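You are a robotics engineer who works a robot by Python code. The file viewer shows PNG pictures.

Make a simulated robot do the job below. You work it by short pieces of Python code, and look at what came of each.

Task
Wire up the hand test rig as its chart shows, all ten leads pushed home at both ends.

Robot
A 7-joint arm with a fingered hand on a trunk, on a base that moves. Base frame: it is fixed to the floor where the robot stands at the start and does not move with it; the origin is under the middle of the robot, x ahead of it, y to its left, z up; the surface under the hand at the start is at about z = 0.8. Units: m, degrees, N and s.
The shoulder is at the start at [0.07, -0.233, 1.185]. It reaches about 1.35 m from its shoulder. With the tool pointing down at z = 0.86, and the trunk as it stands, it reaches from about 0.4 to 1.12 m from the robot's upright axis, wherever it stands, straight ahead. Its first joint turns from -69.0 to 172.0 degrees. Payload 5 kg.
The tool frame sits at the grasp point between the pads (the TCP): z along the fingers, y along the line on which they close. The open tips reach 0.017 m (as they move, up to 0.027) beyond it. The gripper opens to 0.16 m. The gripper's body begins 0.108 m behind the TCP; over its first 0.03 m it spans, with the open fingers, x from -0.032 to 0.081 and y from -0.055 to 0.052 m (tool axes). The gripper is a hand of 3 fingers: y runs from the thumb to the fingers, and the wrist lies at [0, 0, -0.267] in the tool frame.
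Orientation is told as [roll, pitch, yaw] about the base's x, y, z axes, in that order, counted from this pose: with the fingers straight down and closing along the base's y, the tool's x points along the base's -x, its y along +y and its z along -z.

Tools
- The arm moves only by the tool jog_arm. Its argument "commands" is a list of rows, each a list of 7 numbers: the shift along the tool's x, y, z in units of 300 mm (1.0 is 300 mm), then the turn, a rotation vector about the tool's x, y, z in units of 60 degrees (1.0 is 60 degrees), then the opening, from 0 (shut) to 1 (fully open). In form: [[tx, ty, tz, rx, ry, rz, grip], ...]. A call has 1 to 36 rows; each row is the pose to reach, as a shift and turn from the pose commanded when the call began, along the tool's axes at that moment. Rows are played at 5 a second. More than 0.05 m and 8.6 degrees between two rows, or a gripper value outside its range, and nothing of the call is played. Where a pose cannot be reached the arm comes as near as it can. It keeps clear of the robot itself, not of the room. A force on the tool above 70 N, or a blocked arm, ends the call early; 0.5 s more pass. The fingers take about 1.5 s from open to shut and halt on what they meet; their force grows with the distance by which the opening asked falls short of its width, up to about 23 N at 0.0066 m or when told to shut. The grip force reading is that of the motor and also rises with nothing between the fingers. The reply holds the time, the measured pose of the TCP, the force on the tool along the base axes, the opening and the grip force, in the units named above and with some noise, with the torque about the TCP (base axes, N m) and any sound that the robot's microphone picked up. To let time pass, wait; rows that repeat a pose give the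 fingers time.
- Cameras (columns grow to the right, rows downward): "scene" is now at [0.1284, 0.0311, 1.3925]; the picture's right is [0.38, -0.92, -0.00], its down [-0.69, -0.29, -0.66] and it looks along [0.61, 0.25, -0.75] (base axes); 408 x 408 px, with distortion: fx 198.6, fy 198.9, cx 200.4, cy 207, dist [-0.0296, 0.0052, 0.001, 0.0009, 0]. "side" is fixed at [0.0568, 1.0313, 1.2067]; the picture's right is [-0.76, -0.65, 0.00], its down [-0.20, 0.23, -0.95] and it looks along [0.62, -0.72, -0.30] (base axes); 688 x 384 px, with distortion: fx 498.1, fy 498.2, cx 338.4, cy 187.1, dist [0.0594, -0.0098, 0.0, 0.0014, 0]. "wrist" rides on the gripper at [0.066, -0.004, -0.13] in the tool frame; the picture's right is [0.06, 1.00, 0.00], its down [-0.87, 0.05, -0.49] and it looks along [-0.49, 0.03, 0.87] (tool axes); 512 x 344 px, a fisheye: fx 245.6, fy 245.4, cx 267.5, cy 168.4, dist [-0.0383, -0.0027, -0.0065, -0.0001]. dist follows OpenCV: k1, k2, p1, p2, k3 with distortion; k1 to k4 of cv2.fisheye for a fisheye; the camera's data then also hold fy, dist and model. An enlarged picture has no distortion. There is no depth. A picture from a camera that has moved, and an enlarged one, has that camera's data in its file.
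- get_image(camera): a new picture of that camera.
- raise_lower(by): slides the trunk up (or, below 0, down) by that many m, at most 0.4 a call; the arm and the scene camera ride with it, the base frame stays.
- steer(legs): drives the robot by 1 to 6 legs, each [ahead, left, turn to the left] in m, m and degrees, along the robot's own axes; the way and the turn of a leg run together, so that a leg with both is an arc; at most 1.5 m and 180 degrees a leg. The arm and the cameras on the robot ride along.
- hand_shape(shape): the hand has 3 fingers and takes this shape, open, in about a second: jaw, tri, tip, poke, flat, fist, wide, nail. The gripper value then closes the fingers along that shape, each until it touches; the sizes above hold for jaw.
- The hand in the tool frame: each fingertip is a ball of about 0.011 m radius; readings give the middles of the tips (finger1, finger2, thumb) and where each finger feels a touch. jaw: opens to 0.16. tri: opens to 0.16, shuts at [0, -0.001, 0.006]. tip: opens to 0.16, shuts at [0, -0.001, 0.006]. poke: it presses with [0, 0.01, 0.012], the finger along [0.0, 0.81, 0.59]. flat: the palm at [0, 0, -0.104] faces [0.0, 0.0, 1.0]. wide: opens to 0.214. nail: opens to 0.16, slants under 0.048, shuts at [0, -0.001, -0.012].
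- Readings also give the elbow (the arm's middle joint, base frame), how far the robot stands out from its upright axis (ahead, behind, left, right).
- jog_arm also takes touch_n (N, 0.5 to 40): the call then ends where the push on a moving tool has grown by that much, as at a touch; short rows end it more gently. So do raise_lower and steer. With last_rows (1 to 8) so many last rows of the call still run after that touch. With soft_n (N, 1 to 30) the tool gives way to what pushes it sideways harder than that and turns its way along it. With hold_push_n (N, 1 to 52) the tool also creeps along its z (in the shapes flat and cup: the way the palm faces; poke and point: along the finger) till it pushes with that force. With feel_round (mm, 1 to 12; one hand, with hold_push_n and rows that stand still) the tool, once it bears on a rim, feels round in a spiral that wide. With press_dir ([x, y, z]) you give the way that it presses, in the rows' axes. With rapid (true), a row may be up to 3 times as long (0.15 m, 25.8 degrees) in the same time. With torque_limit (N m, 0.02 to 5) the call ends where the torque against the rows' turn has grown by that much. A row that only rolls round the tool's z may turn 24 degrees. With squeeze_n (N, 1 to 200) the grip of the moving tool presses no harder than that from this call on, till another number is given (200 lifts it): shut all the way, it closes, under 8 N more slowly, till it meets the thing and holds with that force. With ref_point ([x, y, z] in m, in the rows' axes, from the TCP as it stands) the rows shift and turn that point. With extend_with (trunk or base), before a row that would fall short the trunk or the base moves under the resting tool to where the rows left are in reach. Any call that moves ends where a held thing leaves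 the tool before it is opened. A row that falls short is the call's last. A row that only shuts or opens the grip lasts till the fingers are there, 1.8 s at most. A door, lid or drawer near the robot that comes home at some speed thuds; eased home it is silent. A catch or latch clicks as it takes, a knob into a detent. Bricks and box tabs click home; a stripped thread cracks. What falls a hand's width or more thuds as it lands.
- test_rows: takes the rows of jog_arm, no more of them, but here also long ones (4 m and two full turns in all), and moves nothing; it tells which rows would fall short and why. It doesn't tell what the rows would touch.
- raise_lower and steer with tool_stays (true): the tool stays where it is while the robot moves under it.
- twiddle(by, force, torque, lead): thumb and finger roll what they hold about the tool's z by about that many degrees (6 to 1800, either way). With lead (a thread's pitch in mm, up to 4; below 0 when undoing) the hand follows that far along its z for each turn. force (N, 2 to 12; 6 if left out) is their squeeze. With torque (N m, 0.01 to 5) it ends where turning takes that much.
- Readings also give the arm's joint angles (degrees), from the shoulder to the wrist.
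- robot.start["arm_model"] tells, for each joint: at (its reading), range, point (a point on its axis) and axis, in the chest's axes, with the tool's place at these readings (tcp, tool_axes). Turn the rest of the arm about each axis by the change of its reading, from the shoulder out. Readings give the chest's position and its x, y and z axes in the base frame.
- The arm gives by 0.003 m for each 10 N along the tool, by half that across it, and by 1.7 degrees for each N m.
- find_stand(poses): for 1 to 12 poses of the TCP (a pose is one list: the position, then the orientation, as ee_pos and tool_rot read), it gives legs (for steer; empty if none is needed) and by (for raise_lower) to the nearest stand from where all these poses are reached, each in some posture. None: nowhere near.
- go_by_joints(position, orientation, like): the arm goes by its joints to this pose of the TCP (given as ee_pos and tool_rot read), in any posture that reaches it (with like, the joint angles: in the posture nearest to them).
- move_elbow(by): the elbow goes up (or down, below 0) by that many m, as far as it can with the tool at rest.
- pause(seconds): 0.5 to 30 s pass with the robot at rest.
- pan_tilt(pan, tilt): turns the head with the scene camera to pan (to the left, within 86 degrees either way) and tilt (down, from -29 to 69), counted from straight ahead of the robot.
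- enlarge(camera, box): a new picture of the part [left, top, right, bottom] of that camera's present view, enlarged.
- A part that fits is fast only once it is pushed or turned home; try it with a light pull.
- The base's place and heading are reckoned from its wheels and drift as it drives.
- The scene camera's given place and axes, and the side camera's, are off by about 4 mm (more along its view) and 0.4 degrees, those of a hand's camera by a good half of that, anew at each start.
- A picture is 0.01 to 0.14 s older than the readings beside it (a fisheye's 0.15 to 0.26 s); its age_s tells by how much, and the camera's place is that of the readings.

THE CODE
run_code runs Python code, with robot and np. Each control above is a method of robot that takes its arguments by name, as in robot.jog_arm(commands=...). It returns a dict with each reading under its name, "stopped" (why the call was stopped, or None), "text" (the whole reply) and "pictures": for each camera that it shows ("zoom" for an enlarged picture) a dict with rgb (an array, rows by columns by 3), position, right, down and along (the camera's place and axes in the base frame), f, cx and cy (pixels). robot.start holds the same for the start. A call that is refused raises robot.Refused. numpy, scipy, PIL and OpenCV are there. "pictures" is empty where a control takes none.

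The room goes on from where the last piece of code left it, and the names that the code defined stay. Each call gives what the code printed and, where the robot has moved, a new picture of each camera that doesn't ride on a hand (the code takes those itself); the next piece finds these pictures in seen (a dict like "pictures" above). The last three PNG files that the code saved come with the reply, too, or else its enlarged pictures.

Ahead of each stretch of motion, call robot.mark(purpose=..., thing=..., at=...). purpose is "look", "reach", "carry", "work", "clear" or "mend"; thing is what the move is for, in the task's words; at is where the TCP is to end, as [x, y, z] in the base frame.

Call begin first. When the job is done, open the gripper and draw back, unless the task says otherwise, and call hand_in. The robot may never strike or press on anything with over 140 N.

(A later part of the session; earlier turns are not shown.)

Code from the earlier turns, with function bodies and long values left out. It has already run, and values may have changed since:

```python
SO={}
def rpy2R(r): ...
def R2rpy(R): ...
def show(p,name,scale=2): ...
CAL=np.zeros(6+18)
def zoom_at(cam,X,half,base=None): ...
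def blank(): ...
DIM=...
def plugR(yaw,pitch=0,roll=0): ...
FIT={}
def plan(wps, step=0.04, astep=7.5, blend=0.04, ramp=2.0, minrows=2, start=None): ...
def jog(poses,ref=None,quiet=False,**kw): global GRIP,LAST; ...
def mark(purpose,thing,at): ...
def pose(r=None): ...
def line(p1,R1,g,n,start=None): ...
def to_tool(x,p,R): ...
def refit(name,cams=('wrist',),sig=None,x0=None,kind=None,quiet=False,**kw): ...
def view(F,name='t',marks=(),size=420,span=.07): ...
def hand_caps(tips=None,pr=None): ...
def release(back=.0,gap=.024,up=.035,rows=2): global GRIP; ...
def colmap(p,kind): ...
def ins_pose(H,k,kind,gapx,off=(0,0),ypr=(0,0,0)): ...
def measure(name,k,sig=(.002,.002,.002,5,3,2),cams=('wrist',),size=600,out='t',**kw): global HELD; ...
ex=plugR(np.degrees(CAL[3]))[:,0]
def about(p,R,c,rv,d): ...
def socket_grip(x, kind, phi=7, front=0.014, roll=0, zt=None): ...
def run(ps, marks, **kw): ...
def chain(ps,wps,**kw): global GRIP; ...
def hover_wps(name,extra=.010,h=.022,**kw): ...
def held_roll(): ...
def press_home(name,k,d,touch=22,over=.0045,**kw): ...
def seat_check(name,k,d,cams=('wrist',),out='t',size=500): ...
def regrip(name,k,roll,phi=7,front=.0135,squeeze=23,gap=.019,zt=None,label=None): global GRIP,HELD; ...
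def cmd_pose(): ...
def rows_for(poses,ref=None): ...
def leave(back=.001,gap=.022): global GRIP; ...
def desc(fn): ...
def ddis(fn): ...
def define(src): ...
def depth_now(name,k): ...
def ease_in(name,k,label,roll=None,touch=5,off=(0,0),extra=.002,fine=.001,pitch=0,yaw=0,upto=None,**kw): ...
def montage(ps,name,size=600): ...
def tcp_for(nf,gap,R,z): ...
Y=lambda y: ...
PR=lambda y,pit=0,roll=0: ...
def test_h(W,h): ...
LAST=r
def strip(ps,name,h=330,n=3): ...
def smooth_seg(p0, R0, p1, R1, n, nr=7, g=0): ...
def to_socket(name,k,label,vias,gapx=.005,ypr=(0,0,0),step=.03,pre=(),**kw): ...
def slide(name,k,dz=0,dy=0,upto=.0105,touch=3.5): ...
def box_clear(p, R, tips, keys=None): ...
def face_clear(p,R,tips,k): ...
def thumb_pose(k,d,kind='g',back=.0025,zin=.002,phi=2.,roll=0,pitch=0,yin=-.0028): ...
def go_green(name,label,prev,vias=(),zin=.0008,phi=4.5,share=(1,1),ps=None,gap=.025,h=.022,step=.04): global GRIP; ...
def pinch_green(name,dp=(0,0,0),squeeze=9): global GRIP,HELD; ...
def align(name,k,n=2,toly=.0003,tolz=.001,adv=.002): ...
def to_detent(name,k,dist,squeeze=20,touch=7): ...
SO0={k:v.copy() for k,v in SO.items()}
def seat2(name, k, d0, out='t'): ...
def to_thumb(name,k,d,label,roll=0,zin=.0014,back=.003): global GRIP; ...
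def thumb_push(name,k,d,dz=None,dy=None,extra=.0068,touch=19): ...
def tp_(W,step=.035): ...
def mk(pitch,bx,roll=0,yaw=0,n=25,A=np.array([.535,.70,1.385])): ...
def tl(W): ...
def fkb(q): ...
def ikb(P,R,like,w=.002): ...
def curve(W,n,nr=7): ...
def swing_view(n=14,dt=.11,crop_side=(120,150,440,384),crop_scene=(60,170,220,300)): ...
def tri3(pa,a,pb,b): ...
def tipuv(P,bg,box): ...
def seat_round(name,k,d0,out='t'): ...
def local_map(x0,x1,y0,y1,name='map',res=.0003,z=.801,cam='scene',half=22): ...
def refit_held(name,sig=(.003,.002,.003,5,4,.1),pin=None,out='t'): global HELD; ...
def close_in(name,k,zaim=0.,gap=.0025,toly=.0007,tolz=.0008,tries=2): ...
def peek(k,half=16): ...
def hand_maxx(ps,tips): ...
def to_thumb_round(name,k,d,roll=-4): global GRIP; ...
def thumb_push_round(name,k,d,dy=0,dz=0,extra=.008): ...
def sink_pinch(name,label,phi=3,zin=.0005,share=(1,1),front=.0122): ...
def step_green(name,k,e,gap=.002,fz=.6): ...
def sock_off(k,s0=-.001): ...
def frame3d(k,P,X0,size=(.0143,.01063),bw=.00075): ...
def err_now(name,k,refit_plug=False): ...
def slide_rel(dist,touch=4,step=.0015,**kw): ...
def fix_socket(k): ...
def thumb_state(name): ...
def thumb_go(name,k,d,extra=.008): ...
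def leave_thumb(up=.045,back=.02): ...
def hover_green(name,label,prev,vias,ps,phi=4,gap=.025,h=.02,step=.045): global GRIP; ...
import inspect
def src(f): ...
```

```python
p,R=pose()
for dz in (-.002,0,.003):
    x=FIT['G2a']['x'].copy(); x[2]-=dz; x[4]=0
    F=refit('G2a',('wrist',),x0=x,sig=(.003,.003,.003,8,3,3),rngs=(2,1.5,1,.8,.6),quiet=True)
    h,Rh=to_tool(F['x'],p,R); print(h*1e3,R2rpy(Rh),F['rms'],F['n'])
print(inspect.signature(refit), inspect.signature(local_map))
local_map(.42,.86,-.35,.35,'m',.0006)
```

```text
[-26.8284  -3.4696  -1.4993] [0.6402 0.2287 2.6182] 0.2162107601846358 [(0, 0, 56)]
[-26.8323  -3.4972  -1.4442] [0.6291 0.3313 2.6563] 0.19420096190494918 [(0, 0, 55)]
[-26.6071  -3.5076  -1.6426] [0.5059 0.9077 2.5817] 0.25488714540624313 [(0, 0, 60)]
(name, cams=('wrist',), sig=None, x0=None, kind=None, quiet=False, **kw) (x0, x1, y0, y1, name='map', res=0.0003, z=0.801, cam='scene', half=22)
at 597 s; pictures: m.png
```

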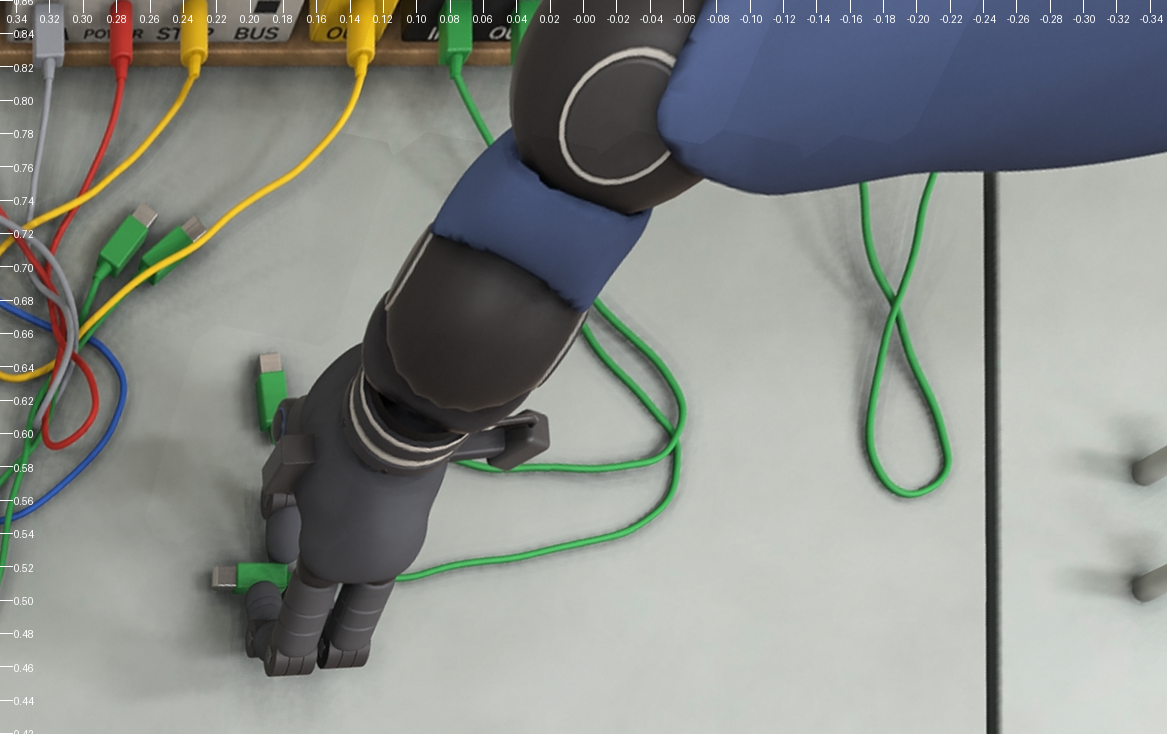

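```python
p,R=pose()
x=FIT['G2a']['x'].copy(); x[4]=0
F=refit('G2a',('wrist',),x0=x,sig=(.003,.003,.003,8,3,3),rngs=(2,1.5,1,.8,.6),pin=(0,),quiet=True)
FIT['G2a']=F; HELD=to_tool(F['x'],p,R); print(HELD[0]*1e3,R2rpy(HELD[1]),F['rms'],F['n'])
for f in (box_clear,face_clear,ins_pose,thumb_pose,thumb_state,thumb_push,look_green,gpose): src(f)
tips=np.array(LAST['fingertips']); print(tips)
for gx in (.005,0,-.007):
    pi,Ri=ins_pose(HELD,'S3I','g',gx,(0,0),(0,0,0)); print(gx,pi,R2rpy(Ri),box_clear(pi,Ri,tips),face_clear(pi,Ri,tips,'S3I'))
view(F,'t',size=600)
```

```text
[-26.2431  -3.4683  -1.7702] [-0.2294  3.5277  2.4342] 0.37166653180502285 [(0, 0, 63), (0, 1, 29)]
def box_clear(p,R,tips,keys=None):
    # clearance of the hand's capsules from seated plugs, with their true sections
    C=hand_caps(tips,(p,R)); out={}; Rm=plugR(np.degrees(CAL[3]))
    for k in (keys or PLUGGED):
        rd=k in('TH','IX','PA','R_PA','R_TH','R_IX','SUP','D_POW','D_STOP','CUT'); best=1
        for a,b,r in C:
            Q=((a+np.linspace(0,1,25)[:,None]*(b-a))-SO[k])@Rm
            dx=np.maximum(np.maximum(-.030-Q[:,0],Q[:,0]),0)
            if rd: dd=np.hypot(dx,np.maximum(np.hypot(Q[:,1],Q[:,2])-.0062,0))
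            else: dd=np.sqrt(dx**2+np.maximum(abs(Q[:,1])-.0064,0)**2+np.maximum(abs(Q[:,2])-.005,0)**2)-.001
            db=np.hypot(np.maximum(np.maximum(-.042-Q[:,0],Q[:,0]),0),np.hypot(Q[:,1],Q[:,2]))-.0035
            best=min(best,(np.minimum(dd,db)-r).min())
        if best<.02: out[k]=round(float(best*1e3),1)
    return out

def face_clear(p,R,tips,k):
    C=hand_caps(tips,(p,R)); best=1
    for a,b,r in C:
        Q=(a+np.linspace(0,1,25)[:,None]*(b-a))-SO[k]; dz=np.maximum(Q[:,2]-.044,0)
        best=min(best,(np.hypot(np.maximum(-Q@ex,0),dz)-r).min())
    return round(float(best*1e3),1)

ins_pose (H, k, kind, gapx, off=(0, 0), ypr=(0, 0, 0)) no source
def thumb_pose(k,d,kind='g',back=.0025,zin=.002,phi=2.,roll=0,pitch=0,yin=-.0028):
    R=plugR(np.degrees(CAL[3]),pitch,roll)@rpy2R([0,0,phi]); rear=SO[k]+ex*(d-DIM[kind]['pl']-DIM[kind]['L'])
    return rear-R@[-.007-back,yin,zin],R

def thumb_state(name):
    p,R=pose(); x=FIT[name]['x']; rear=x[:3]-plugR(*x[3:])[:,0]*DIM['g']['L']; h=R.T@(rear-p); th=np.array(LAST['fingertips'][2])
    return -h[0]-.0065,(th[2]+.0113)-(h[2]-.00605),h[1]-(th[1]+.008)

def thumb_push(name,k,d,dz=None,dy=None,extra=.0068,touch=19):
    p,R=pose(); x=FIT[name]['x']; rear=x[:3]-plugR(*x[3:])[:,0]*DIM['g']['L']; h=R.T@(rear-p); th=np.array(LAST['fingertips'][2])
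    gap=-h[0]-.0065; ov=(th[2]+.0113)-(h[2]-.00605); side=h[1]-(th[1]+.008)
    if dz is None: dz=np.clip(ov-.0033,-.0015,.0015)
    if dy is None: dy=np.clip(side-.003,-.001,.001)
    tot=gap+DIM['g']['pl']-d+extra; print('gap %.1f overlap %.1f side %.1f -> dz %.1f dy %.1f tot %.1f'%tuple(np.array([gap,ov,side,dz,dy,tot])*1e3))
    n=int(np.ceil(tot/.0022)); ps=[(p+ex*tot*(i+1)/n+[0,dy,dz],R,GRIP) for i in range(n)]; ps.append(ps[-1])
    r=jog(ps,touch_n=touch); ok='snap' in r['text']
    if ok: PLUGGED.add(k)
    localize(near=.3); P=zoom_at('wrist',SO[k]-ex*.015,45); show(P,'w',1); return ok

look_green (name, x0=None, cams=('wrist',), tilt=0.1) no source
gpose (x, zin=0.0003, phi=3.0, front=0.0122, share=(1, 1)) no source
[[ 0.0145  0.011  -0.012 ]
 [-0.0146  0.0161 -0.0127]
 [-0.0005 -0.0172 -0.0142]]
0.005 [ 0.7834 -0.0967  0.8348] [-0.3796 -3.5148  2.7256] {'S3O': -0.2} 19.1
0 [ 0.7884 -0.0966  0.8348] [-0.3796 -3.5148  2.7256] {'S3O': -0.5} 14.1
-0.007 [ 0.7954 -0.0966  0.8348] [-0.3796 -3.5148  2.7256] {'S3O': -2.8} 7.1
at 597 s; pictures: t.png
```

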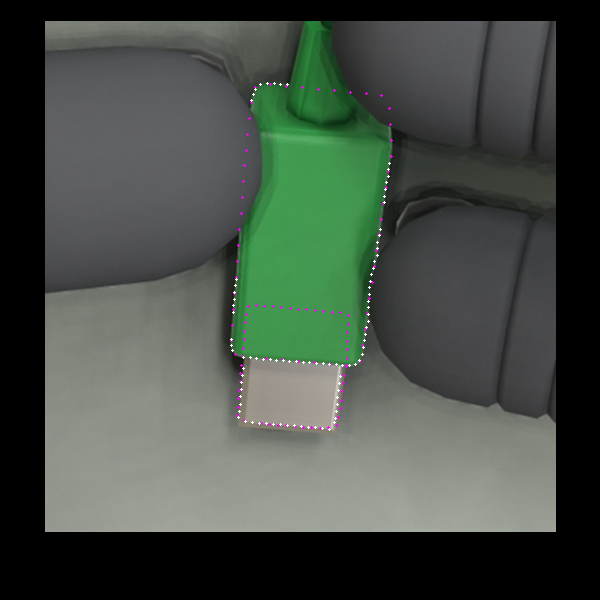

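```python
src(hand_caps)
Rh=rpy2R([0,0,2.6]) if False else HELD[1]
print(HELD[1])
for z in (-.0018,0,.0015,.003):
  for pit in (0,):
    x=FIT['G2a']['x'].copy(); x[4]=0; x[5]=0
    H=to_tool(x,p,R); H=(np.r_[H[0][:2],z],H[1])
    o=[]
    for gx in (.005,0,-.003,-.007):
        pi,Ri=ins_pose(H,'S3I','g',gx,(0,0),(0,0,0)); o.append(box_clear(pi,Ri,tips,['S3O']).get('S3O'))
    print(z,o)
for roll in (-6,-3,3,6):
    x=FIT['G2a']['x'].copy(); x[4]=0; x[5]=0
    H=to_tool(x,p,R); o=[]
    for gx in (.005,0,-.003,-.007):
        pi,Ri=ins_pose(H,'S3I','g',gx,(0,0),(0,0,roll)); o.append(box_clear(pi,Ri,tips,['S3O']).get('S3O'))
    print('roll',roll,o)
P1=zoom_at('side',FIT['G2a']['x'][:3]+[0,-.012,0],18); P2=zoom_at('scene',FIT['G2a']['x'][:3]+[0,-.012,0],14)
strip([P1,P2],'w',600)
```

```text
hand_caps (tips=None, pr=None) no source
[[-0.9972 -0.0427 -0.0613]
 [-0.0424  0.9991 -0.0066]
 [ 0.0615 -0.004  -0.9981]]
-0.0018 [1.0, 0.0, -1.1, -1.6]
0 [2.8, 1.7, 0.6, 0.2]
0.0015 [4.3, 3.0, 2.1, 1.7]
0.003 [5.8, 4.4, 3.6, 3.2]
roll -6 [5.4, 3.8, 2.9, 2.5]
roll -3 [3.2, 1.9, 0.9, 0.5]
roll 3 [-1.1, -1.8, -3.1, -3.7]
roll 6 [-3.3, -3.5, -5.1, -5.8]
at 597 s; pictures: none, as the robot has not moved
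```

```python
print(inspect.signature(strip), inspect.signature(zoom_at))
P1=zoom_at('side',FIT['G2a']['x'][:3]+[0,-.012,0],18); P2=zoom_at('scene',FIT['G2a']['x'][:3]+[0,-.012,0],14)
from PIL import Image
Image.fromarray(np.hstack([np.array(Image.fromarray(P['rgb']).resize((700,700))) for P in (P1,P2)])).save('w.png')
```

```text
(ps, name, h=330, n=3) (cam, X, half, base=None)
at 597 s; pictures: w.png
```

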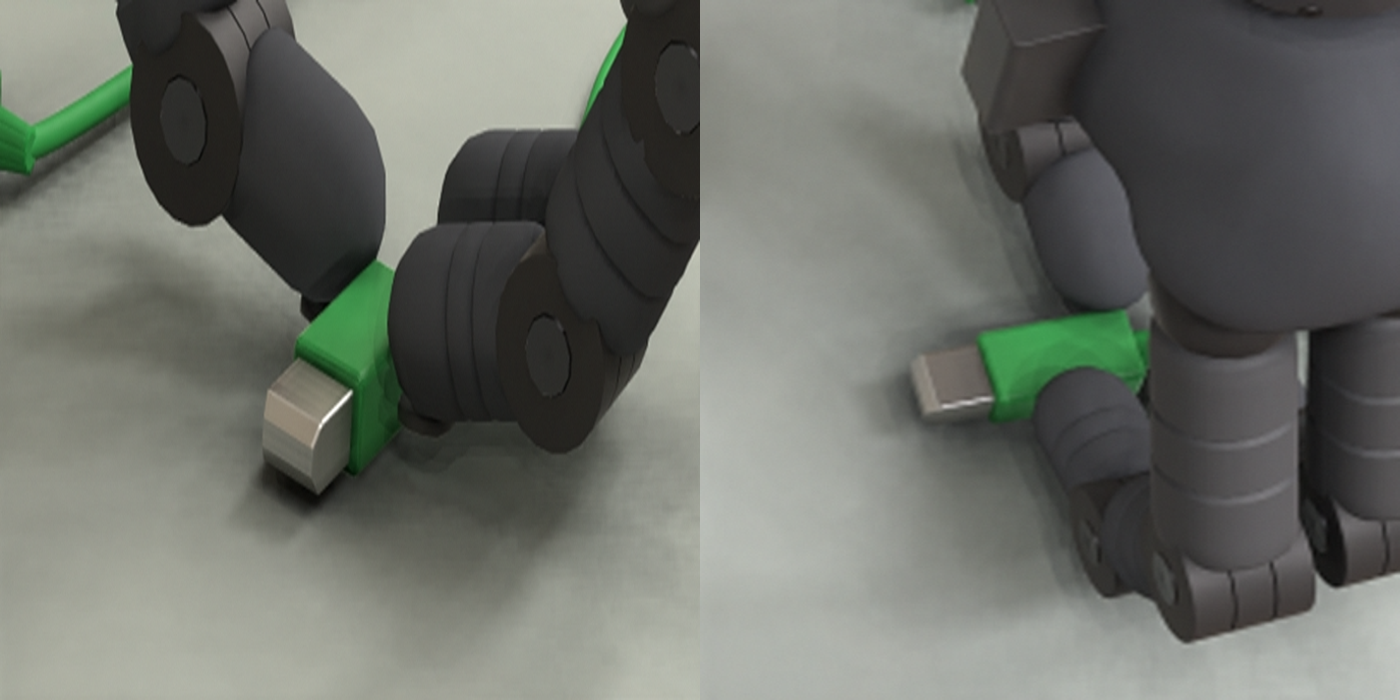

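```python
x=FIT['G2a']['x'].copy(); x[4]=0; x[5]=0; p,R=pose(); HELD=to_tool(x,p,R)
vias=[((p[0],p[1]-.005,.86),R),((.515,.12,.935),Y(75)),((.54,0.0,.95),Y(40)),((.66,-.09,.915),Y(8))]
r=to_socket('G2a','S3I','green lead 1, second plug',vias,gapx=.006,ypr=(0,0,-2),squeeze_n=11)
measure('G2a','S3I'); e=err_now('G2a','S3I')
```

```text
ee_pos: [0.783, -0.0946, 0.8376] | tool_rot: [-2.4, 0.0, 2.9] | ft_force: [0.4, -0.1, -0.3] | mean force: [0.36, 0.2, -0.31] | torque: [-0.01, -0.02, -0.01] | finger_gap: 0.004 | grasp_force: 11.2 | fingertips: [[0.0145, 0.0048, -0.0149], [-0.015, 0.0151, -0.0118], [0.0002, -0.015, -0.0136]] | touch: [-, [-0.009, 0.0083, -0.0023], [-0.0049, -0.0071, -0.004]] | joint angles: [85.8, 54.1, -119.5, 77.3, -58.2, 2.0, 22.5] | joints allow a turn about the tool's z of: [160.0, -200.0]
loc ['S3I'] [0.3 0.5 0.3] [ 0.02 -0.02  0.02] res 0.01
G2a x [ 0.8092 -0.0974  0.8346] ypr [-0.7 -1.7 -8.7] sd [0.35 0.05 0.45 0.21 0.49 0.68] n [(0, 0, 30), (0, 1, 29)] rms 0.24 dims [29.4 14.8 12.1] pl 12.5
tip-S3I [-5.33  1.29 -3.97] mm, ypr [-0.9 -1.7 -8.7] in tool [-26.5179  -2.6876   1.6921]
loc ['S3I'] [0.3 0.5 0.3] [ 0.02 -0.02  0.02] res 0.01
frame n 48 scale 0.0055 flat off [ 0.   -0.02  0.  ]
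frame3d Counter({(0, 1): 14, (0, -1): 14, (-1, 0): 14, (1, 0): 14}) rms px 0.40
 tip [-4.18  1.3  -5.27]
at 602 s; pictures: scene, side, t.png, w.png
```

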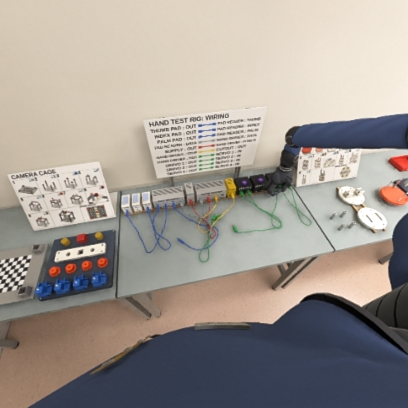

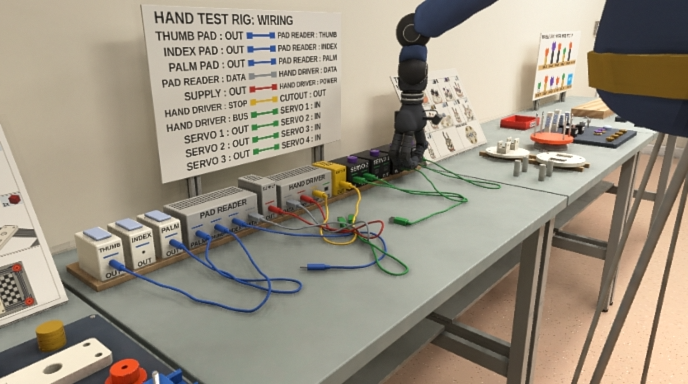

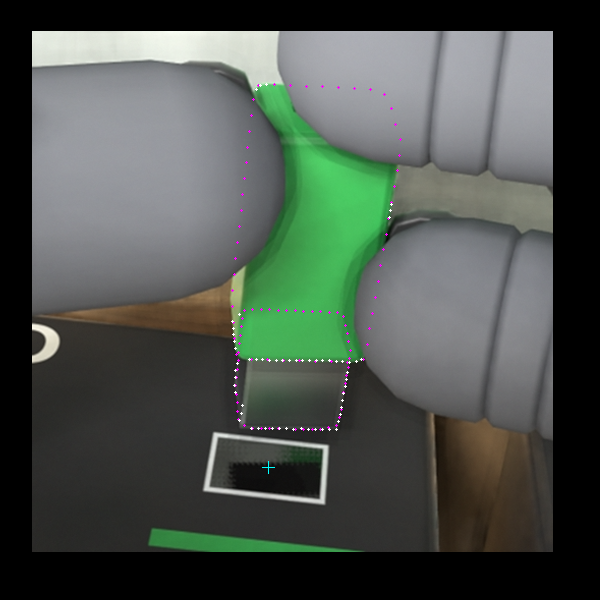

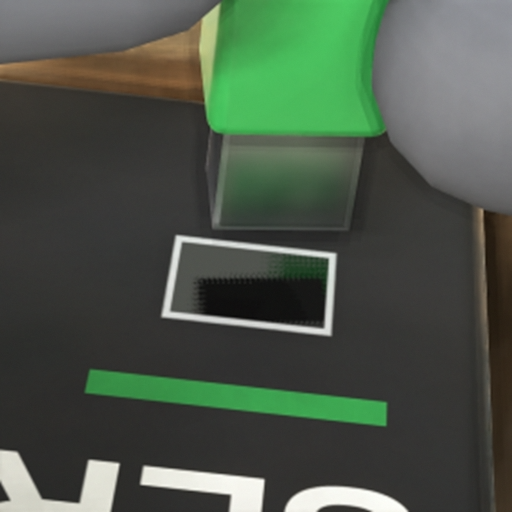

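```python
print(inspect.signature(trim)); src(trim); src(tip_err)
tips=np.array(LAST['fingertips']); print(HELD[0]*1e3,R2rpy(HELD[1]), DIM['g'])
for roll in (0,-2,-3,-4,-5):
    o=[]
    for gx in (.003,0,-.003,-.007):
        pi,Ri=ins_pose(HELD,'S3I','g',gx,(0,0),(0,0,roll)); o.append(box_clear(pi,Ri,tips,['S3O']).get('S3O'))
    print(roll,o,pi,R2rpy(Ri))
print(pose()[0],cmd_pose()[0])
P1=zoom_at('side',FIT['G2a']['x'][:3]+[-.01,0,0],16); P2=zoom_at('scene',FIT['G2a']['x'][:3]+[-.01,0,0],10)
Image.fromarray(np.hstack([np.array(Image.fromarray(P['rgb']).resize((600,600))) for P in (P1,P2)])).save('w.png')
```

```text
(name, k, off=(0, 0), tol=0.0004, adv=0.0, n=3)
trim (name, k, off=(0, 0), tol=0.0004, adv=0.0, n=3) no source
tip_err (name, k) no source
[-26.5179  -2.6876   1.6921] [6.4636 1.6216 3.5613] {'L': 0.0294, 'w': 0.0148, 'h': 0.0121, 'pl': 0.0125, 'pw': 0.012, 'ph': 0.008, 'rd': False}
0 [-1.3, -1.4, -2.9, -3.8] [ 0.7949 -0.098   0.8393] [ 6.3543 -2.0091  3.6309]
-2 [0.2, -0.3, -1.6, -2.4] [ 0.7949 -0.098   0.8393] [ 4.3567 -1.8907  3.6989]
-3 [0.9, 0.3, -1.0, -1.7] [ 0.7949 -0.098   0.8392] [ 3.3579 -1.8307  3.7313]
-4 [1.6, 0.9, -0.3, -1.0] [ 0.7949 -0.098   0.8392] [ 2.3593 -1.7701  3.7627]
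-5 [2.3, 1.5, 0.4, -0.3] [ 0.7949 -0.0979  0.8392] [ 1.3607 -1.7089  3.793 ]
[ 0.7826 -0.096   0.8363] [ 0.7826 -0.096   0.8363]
at 602 s; pictures: w.png
```

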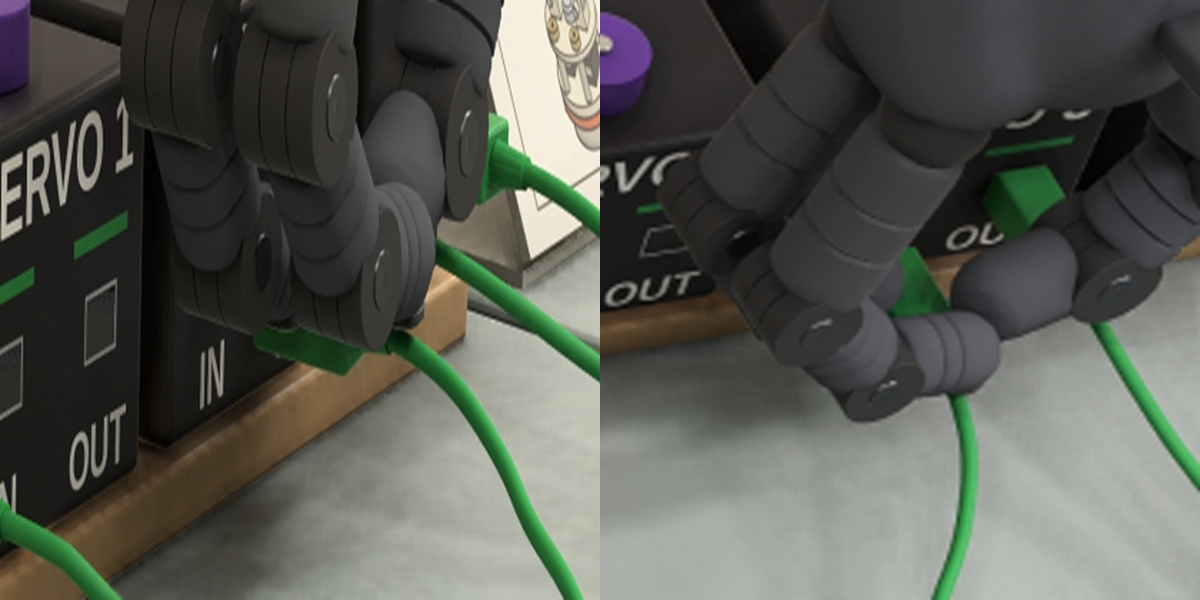

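```python
def align_green(name,k,e,ypr=(0,0,0),gap=.003,fz=.9,frac=1.):
    p,R=pose(); x=FIT[name]['x']; Rp=plugR(*x[3:]); tip=x[:3]+Rp[:,0]*DIM['g']['pl']
    cur=x[3:].copy(); want=np.array([np.degrees(CAL[3])+ypr[0],ypr[1],ypr[2]]); w=cur+(want-cur)*frac
    D=plugR(*w)@Rp.T; t=np.array([max(0,-e[0]-gap),-e[1],-e[2]*fz])
    q=tip+t+D@(p-tip); Rq=D@R
    from scipy.spatial.transform import Rotation as Ro
    Rm=Ro.from_rotvec(Ro.from_matrix(D).as_rotvec()*.5).as_matrix()@R
    print('move',(q-p)*1e3,R2rpy(Rq))
    return jog([((p+q)/2-[t[0]/2,0,0],Rm,0),(q,Rq,0),(q,Rq,0),(q,Rq,0)])
mark('carry','green lead 1, second plug',SO['S3I']+[-.042,0,0])
align_green('G2a','S3I',e,ypr=(0,-.5,-3.8),gap=.0032)
measure('G2a','S3I'); e=err_now('G2a','S3I')
```

```text
move [ 0.925  -2.0215  4.0021] [ 2.5894 -1.2831  3.7557]
  ee_pos: [0.7819, -0.098, 0.8417] | tool_rot: [2.5, -1.6, 3.6] | ft_force: [0.2, -1.1, -0.5] | mean force: [-0.05, 0.0, -0.32] | torque: [0.0, 0.03, 0.0] | finger_gap: 0.004 | grasp_force: 10.9 | fingertips: [[0.0145, 0.0048, -0.0149], [-0.015, 0.0151, -0.0118], [0.0002, -0.015, -0.0136]] | touch: [-, [-0.0085, 0.0072, -0.0017], [-0.0046, -0.0068, -0.003]] | joint angles: [85.3, 56.5, -118.1, 77.2, -55.7, 5.7, 19.4] | joints allow a turn about the tool's z of: [160.0, -200.0]
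no sockets seen
G2a x [ 0.809  -0.0995  0.8394] ypr [-0.2  0.2 -3.6] sd [0.37 0.07 0.45 0.22 0.5  0.76] n [(0, 0, 27), (0, 1, 30)] rms 0.17 dims [29.4 14.8 12.1] pl 12.5
tip-S3I [-5.55 -0.75  1.23] mm, ypr [-0.4  0.2 -3.6] in tool [-26.6981  -2.8604   1.9079]
no sockets seen
frame n 33 scale 0.0185 flat off [-0.    0.17 -1.2 ]
frame3d Counter({(0, 1): 14, (-1, 0): 14, (1, 0): 13}) rms px 0.17
 tip [-3.36 -0.64 -0.05]
at 604 s; pictures: scene, side, t.png, w.png
```

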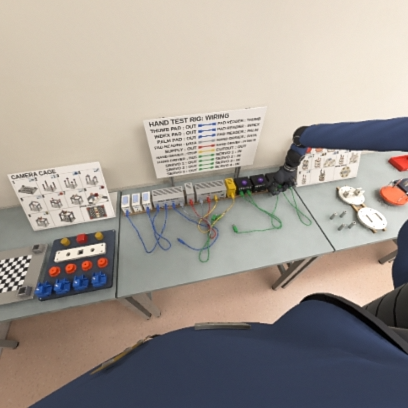

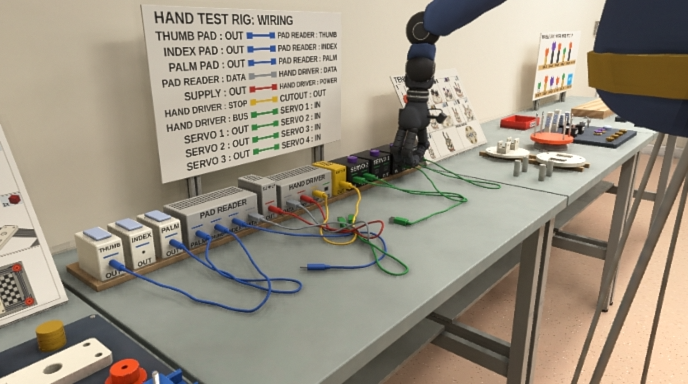

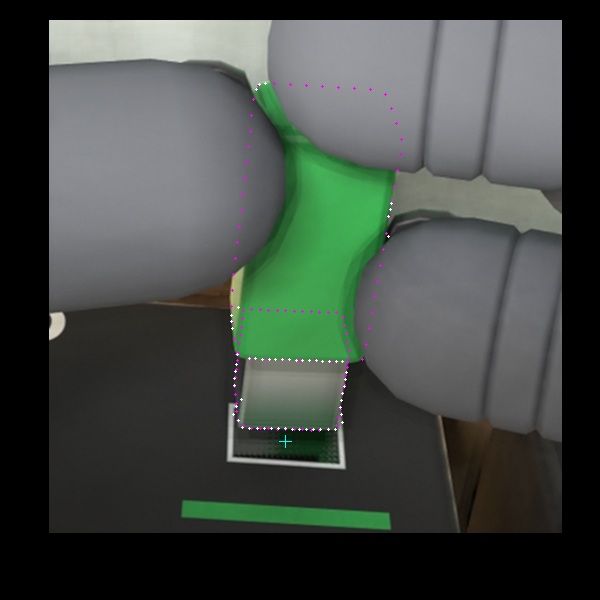

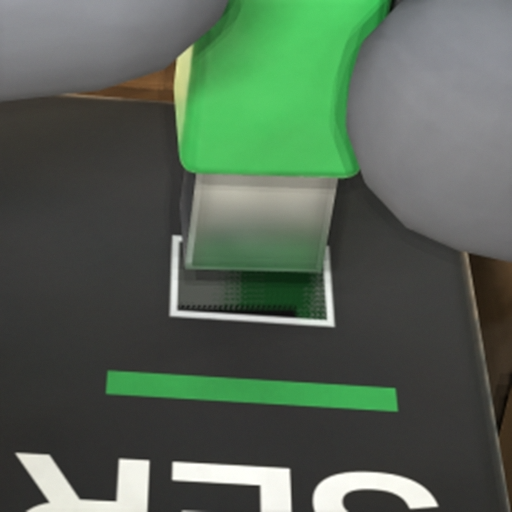

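```python
p,R=pose(); q=p+[.0012,.0006,0]
jog([((p+q)/2+[0,.0002,0],R,0),(q,R,0),(q,R,0)],quiet=True); measure('G2a','S3I'); e=err_now('G2a','S3I')
```

```text
no sockets seen
G2a x [ 0.8101 -0.0982  0.8401] ypr [-0.2 -0.  -3.6] sd [0.37 0.06 0.46 0.21 0.5  0.73] n [(0, 0, 27), (0, 1, 30)] rms 0.12 dims [29.4 14.8 12.1] pl 12.5
tip-S3I [-4.42  0.54  1.84] mm, ypr [-0.4 -0.  -3.6] in tool [-26.714   -2.9034   1.9995]
no sockets seen
frame n 31 scale 0.0116 flat off [-0.    0.36  0.36]
frame3d Counter({(0, 1): 14, (-1, 0): 14, (1, 0): 9, (0, -1): 1}) rms px 0.13
 tip [-3.08  0.33 -0.04]
at 604 s; pictures: scene, side, t.png, w.png
```

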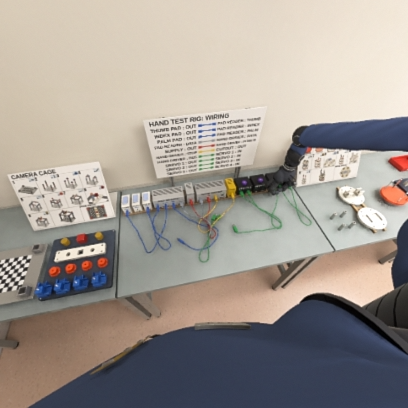

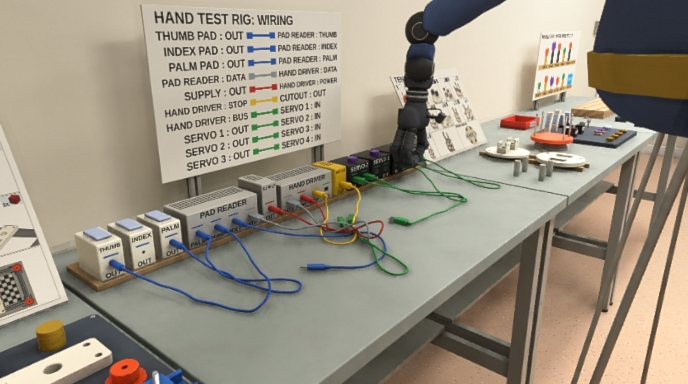

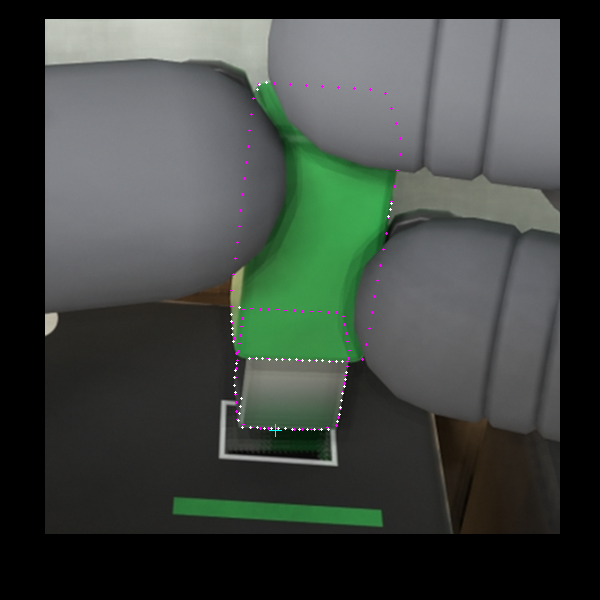

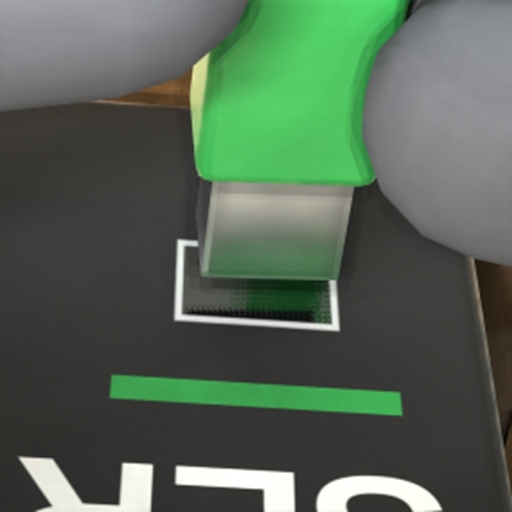

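```python
mark('work','green lead 1, second plug',SO['S3I']+[-.03,0,0])
p,R=pose(); n=7
r=jog([(p+ex*.0105*(i+1)/n+[0,-.0002,0],R,0) for i in range(n)],touch_n=4.5,squeeze_n=13)
print(r['stopped'])
fix_socket('S3I'); d=seat2('G2a','S3I',.007)
```

```text
ee_pos: [0.7901, -0.0967, 0.8397] | tool_rot: [2.5, -1.6, 3.6] | ft_force: [-1.4, -0.8, -0.1] | torque: [-0.04, 0.04, 0.02] | finger_gap: 0.0019 | grasp_force: 13.0 | fingertips: [[0.0151, 0.0039, -0.0151], [-0.015, 0.0151, -0.0118], [-0.0001, -0.0143, -0.0124]] | touch: [-, [-0.0088, 0.0081, -0.0018], [-0.0064, -0.0079, -0.0004]] | joint angles: [85.1, 55.6, -117.9, 75.9, -55.8, 6.2, 19.1] | joints allow a turn about the tool's z of: [160.0, -200.0] | stopped in row 7: the force on the tool changed by as much as was asked; the commanded pose now lies on the row's line, as far along as the tool got
stopped in row 7: the force on the tool changed by as much as was asked; the commanded pose now lies on the row's line, as far along as the tool got
no sockets seen
frame n 31 scale 0.0133 flat off [-0.01  1.5   0.91]
frame3d Counter({(0, 1): 14, (-1, 0): 13, (1, 0): 5, (0, -1): 1}) rms px 0.20
off [-1.4973  1.3125  2.7108]
depth 6.5 in tool [-29.1759  -3.3644   1.0596] ypr [-0.3381  0.0511  0.5671] rms 0.16 [(0, 0, 12)]
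at 606 s; pictures: scene, side, t.png
```

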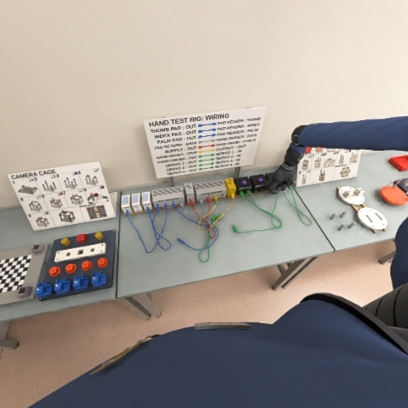

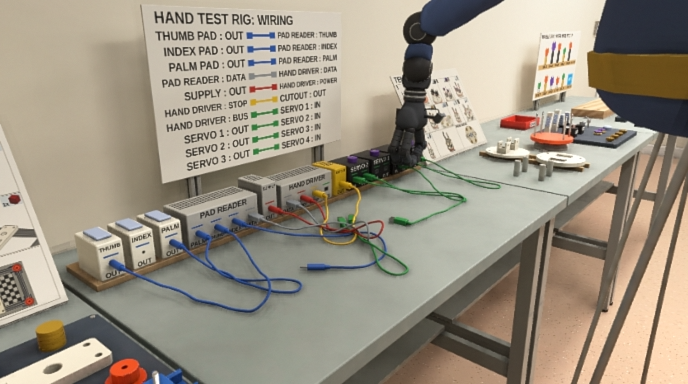

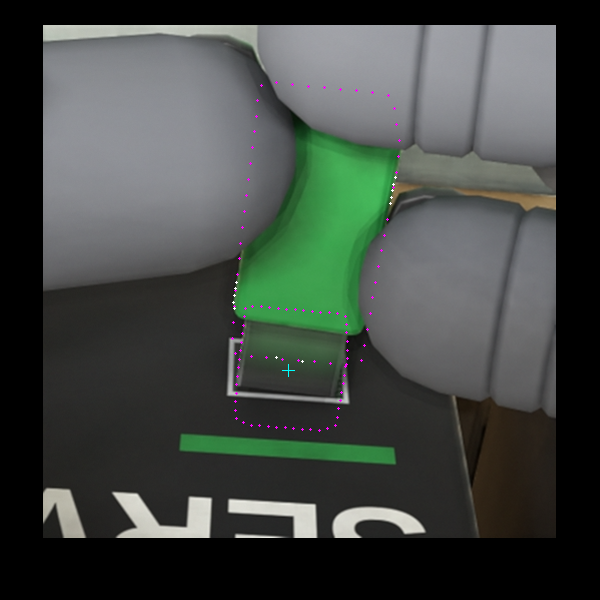

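```python
for d0 in (.002,.0035):
    d=seat2('G2a','S3I',d0)
P=zoom_at('side',SO['S3I']+[-.02,0,0],14); show(P,'w',1)
```

```text
depth 1.9 in tool [-24.5386  -3.2102   0.9976] ypr [-1.5996  0.6497  2.6255] rms 0.27 [(0, 0, 17)]
depth 1.8 in tool [-24.4859  -3.226    1.0122] ypr [-1.4903  0.5078  2.4562] rms 0.32 [(0, 0, 23)]
at 606 s; pictures: t.png, w.png
```

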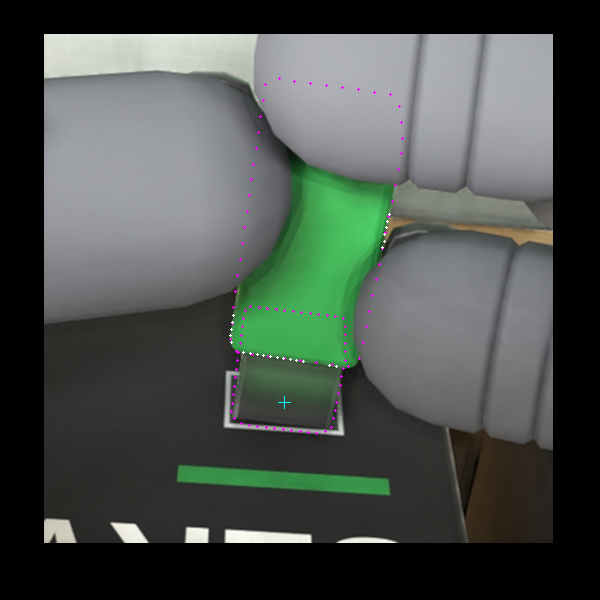

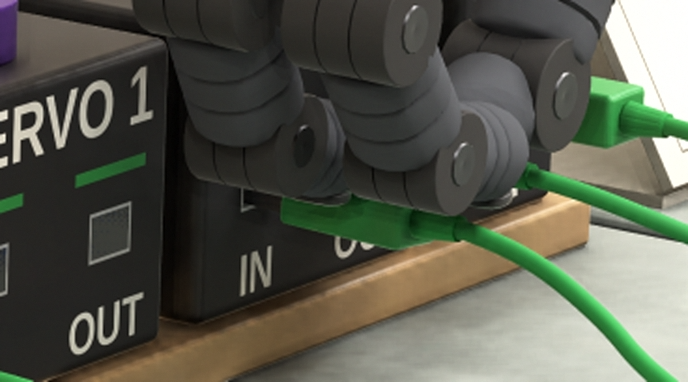

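```python
X=SO['S3I']
P1=zoom_at('wrist',X+[-.004,0,0],18); P2=zoom_at('side',SO0['S3I']+[-.010,0,0],7); P3=zoom_at('scene',SO0['S3I']+[-.01,0,0],6)
def hs(Ps,name='w',h=620):
    Image.fromarray(np.hstack([np.array(Image.fromarray(P['rgb']).resize((int(h*P['rgb'].shape[1]/P['rgb'].shape[0]),h),Image.LANCZOS)) for P in Ps])).save(name+'.png')
hs([P1,P3],'w'); hs([P2],'t')
```

```text
at 606 s; pictures: w.png, t.png
```

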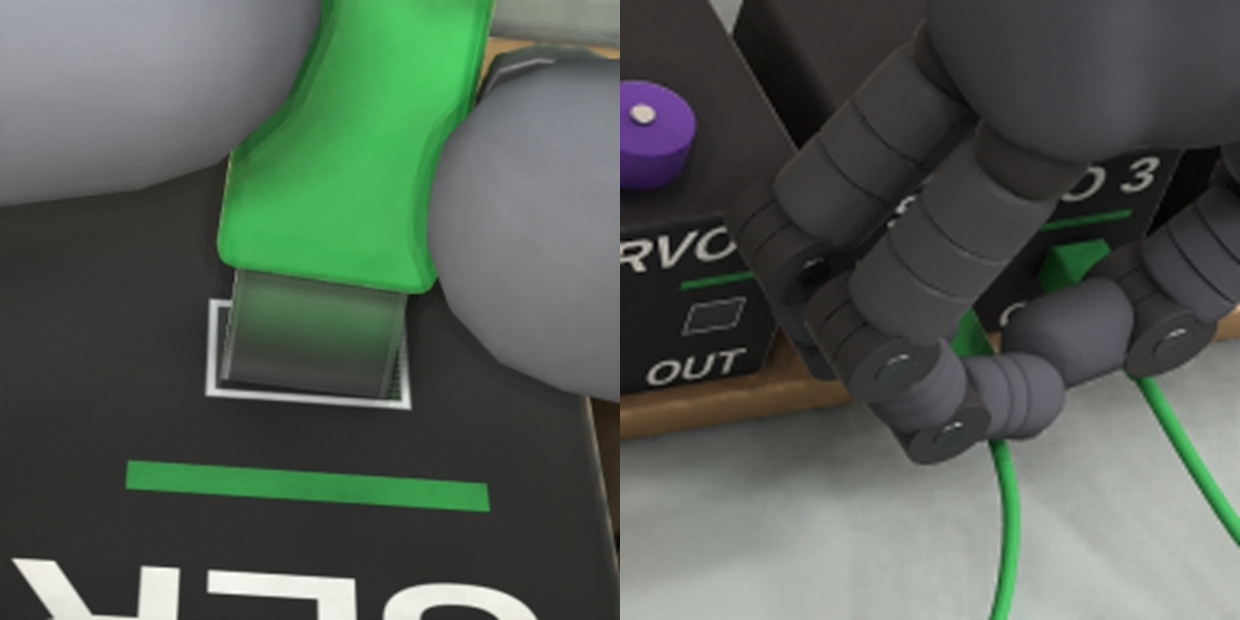

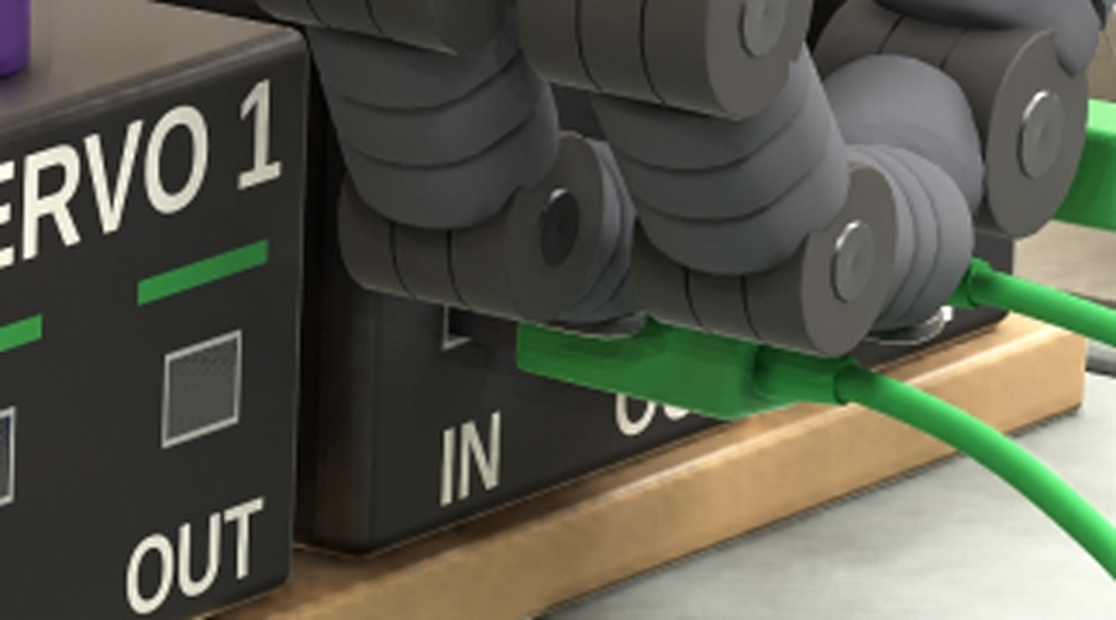

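```python
x0=FIT['G2a']['x'].copy()
for sg in ((.002,.001,.002,4,3,5),(.002,.001,.001,4,1,5)):
    F=refit('G2a',('wrist',),x0=x0,sig=sg,rngs=(1.5,1,.8,.6),pin=(0,),quiet=False)
    Rp=plugR(*F['x'][3:]); print('tip',(F['x'][:3]+Rp[:,0]*.0125-SO['S3I'])*1e3, to_tool(F['x'],*pose())[0]*1e3)
view(F,'t',size=800,marks=[SO['S3I']])
```

```text
G2a x [ 0.8148 -0.0974  0.8412] ypr [-1.9  0.9  3.3] sd [0.93 0.14 1.14 0.35 0.69 1.  ] n [(0, 0, 14), (0, 1, 27)] rms 0.49 dims [29.4 14.8 12.1] pl 12.5
tip [ 1.7269 -0.3406  0.413 ] [-24.3793  -3.2361   0.7188]
G2a x [ 0.8148 -0.0975  0.8412] ypr [-1.9  0.8  3.1] sd [0.64 0.11 0.79 0.29 0.53 0.94] n [(0, 0, 14), (0, 1, 29)] rms 0.45 dims [29.4 14.8 12.1] pl 12.5
tip [ 1.745  -0.411   0.3831] [-24.3938  -3.2927   0.7126]
at 606 s; pictures: t.png
```

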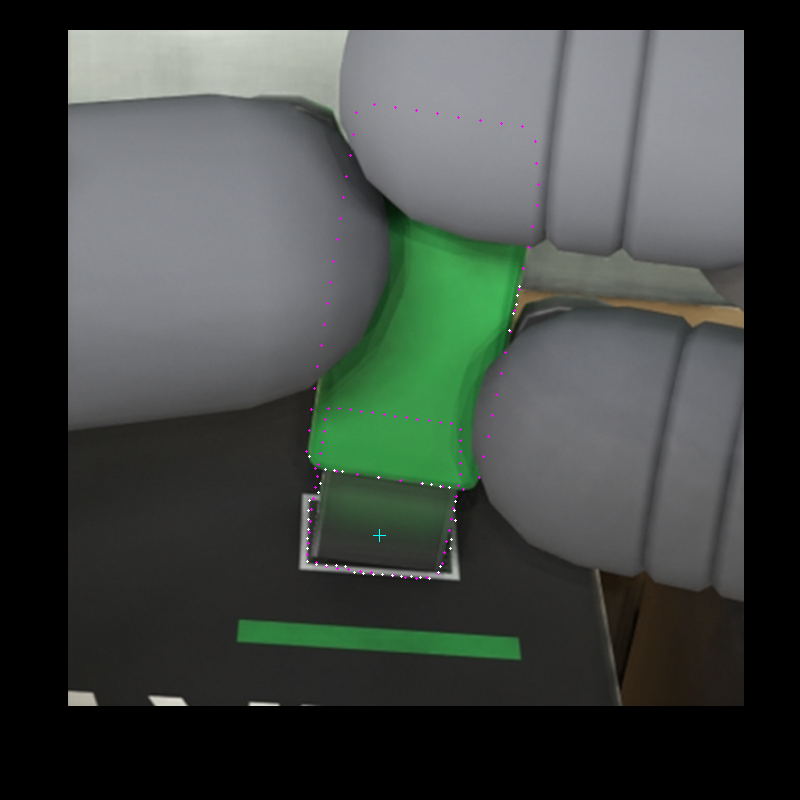

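```python
P2=zoom_at('side',SO0['S3I']+[-.010,0,0],7)
def prj(P,X):
    d=np.asarray(X,float)-np.array(P['position']); z=d@np.array(P['along'])
    return np.array([P['cx']+P['f']*(d@np.array(P['right']))/z,P['cy']+P['f']*(d@np.array(P['down']))/z])
s=620/P2['rgb'].shape[0]; X=SO0['S3I']
J=np.array([(prj(P2,X+.001*e_)-prj(P2,X))*s for e_ in np.eye(3)]).T; print(J, P2['rgb'].shape)
a=np.array([443,349.]); b=np.array([517,369.])
sol=np.linalg.solve(J[:,[0,2]],(b-a)-J[:,1]*.5); print('dx,dz',sol,'depth',12.5+sol[0],'dz',sol[1]+1.15)
c=np.array([737,418.]); print('body',np.linalg.solve(J[:,[0,2]],c-b))
im=Image.fromarray(P2['rgb']).resize((int(P2['rgb'].shape[1]*s),620),Image.LANCZOS).crop((400,260,900,480)).resize((1500,660),Image.BICUBIC)
Image.fromarray(np.clip((np.array(im)/255.)**.6*255,0,255).astype(np.uint8)).save('t.png')
```

```text
[[-7.3284 -5.0518  0.3042]
 [-1.4953  1.7413 -8.5561]] (382, 688, 3)
dx,dz [-10.4593  -0.4079] depth 2.0406693788433667 dz 0.7421208342203269
body [-30.0401  -0.4771]
at 606 s; pictures: t.png
```

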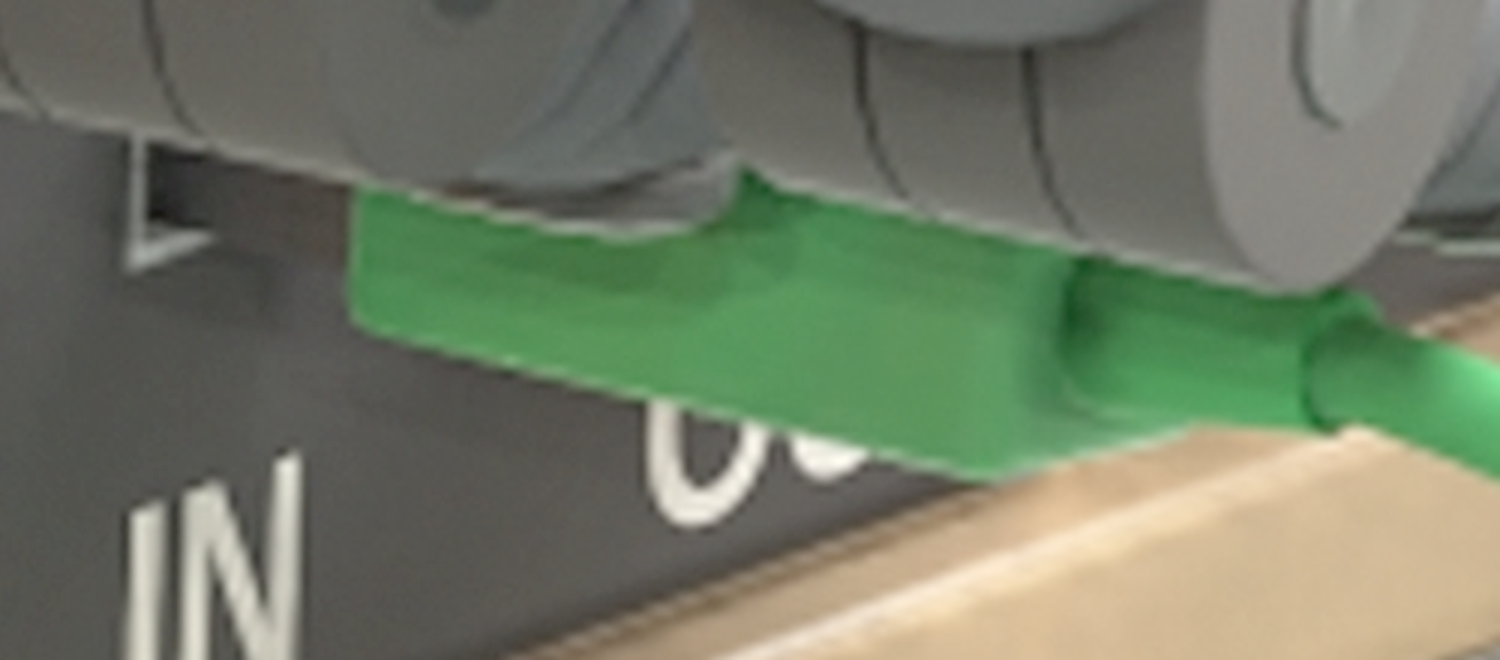

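```python
p,R=pose(); tip=SO['S3I']+ex*.002
D=plugR(1.4,0,-3.0)
q=tip+D@(p-tip)+[0,0,-.0005]; Rq=D@R; print((q-p)*1e3,R2rpy(Rq))
ps=[((p+q)/2,plugR(.7,0,-1.5)@R,0),(q,Rq,0)]+[(q+ex*.0015*(i+1),Rq,0) for i in range(4)]
r=jog(ps,touch_n=5,squeeze_n=13)
fix_socket('S3I')
for d0 in (.003,.006): d=seat2('G2a','S3I',d0)
```

```text
[-0.0298 -0.8922 -0.5872] [-0.3353 -1.3459  5.2176]
  ee_pos: [0.7956, -0.0986, 0.8409] | tool_rot: [-0.4, -1.3, 4.9] | ft_force: [-3.8, -0.1, 0.1] | torque: [-0.01, 0.03, 0.03] | finger_gap: 0.001 | grasp_force: 13.0 | fingertips: [[0.0151, 0.0039, -0.0151], [-0.015, 0.0151, -0.0118], [-0.0001, -0.0143, -0.0124]] | touch: [-, [-0.0094, 0.0081, -0.0025], [-0.0073, -0.0068, -0.0004]] | joint angles: [85.5, 54.4, -118.5, 75.8, -56.8, 3.8, 18.8] | joints allow a turn about the tool's z of: [160.0, -200.0]
no sockets seen
frame n 32 scale -0.0018 flat off [-0.    0.16  1.47]
frame3d Counter({(0, 1): 14, (-1, 0): 14, (1, 0): 8}) rms px 0.13
off [0.143  0.1756 1.2805]
depth 4.1 in tool [-22.0543  -2.5538   1.0549] ypr [0.7459 0.014  0.2707] rms 0.27 [(0, 0, 8)]
depth 4.1 in tool [-22.0443  -2.5453   1.1178] ypr [0.3409 0.291  0.9998] rms 0.18 [(0, 0, 10)]
at 608 s; pictures: scene, side, t.png
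```

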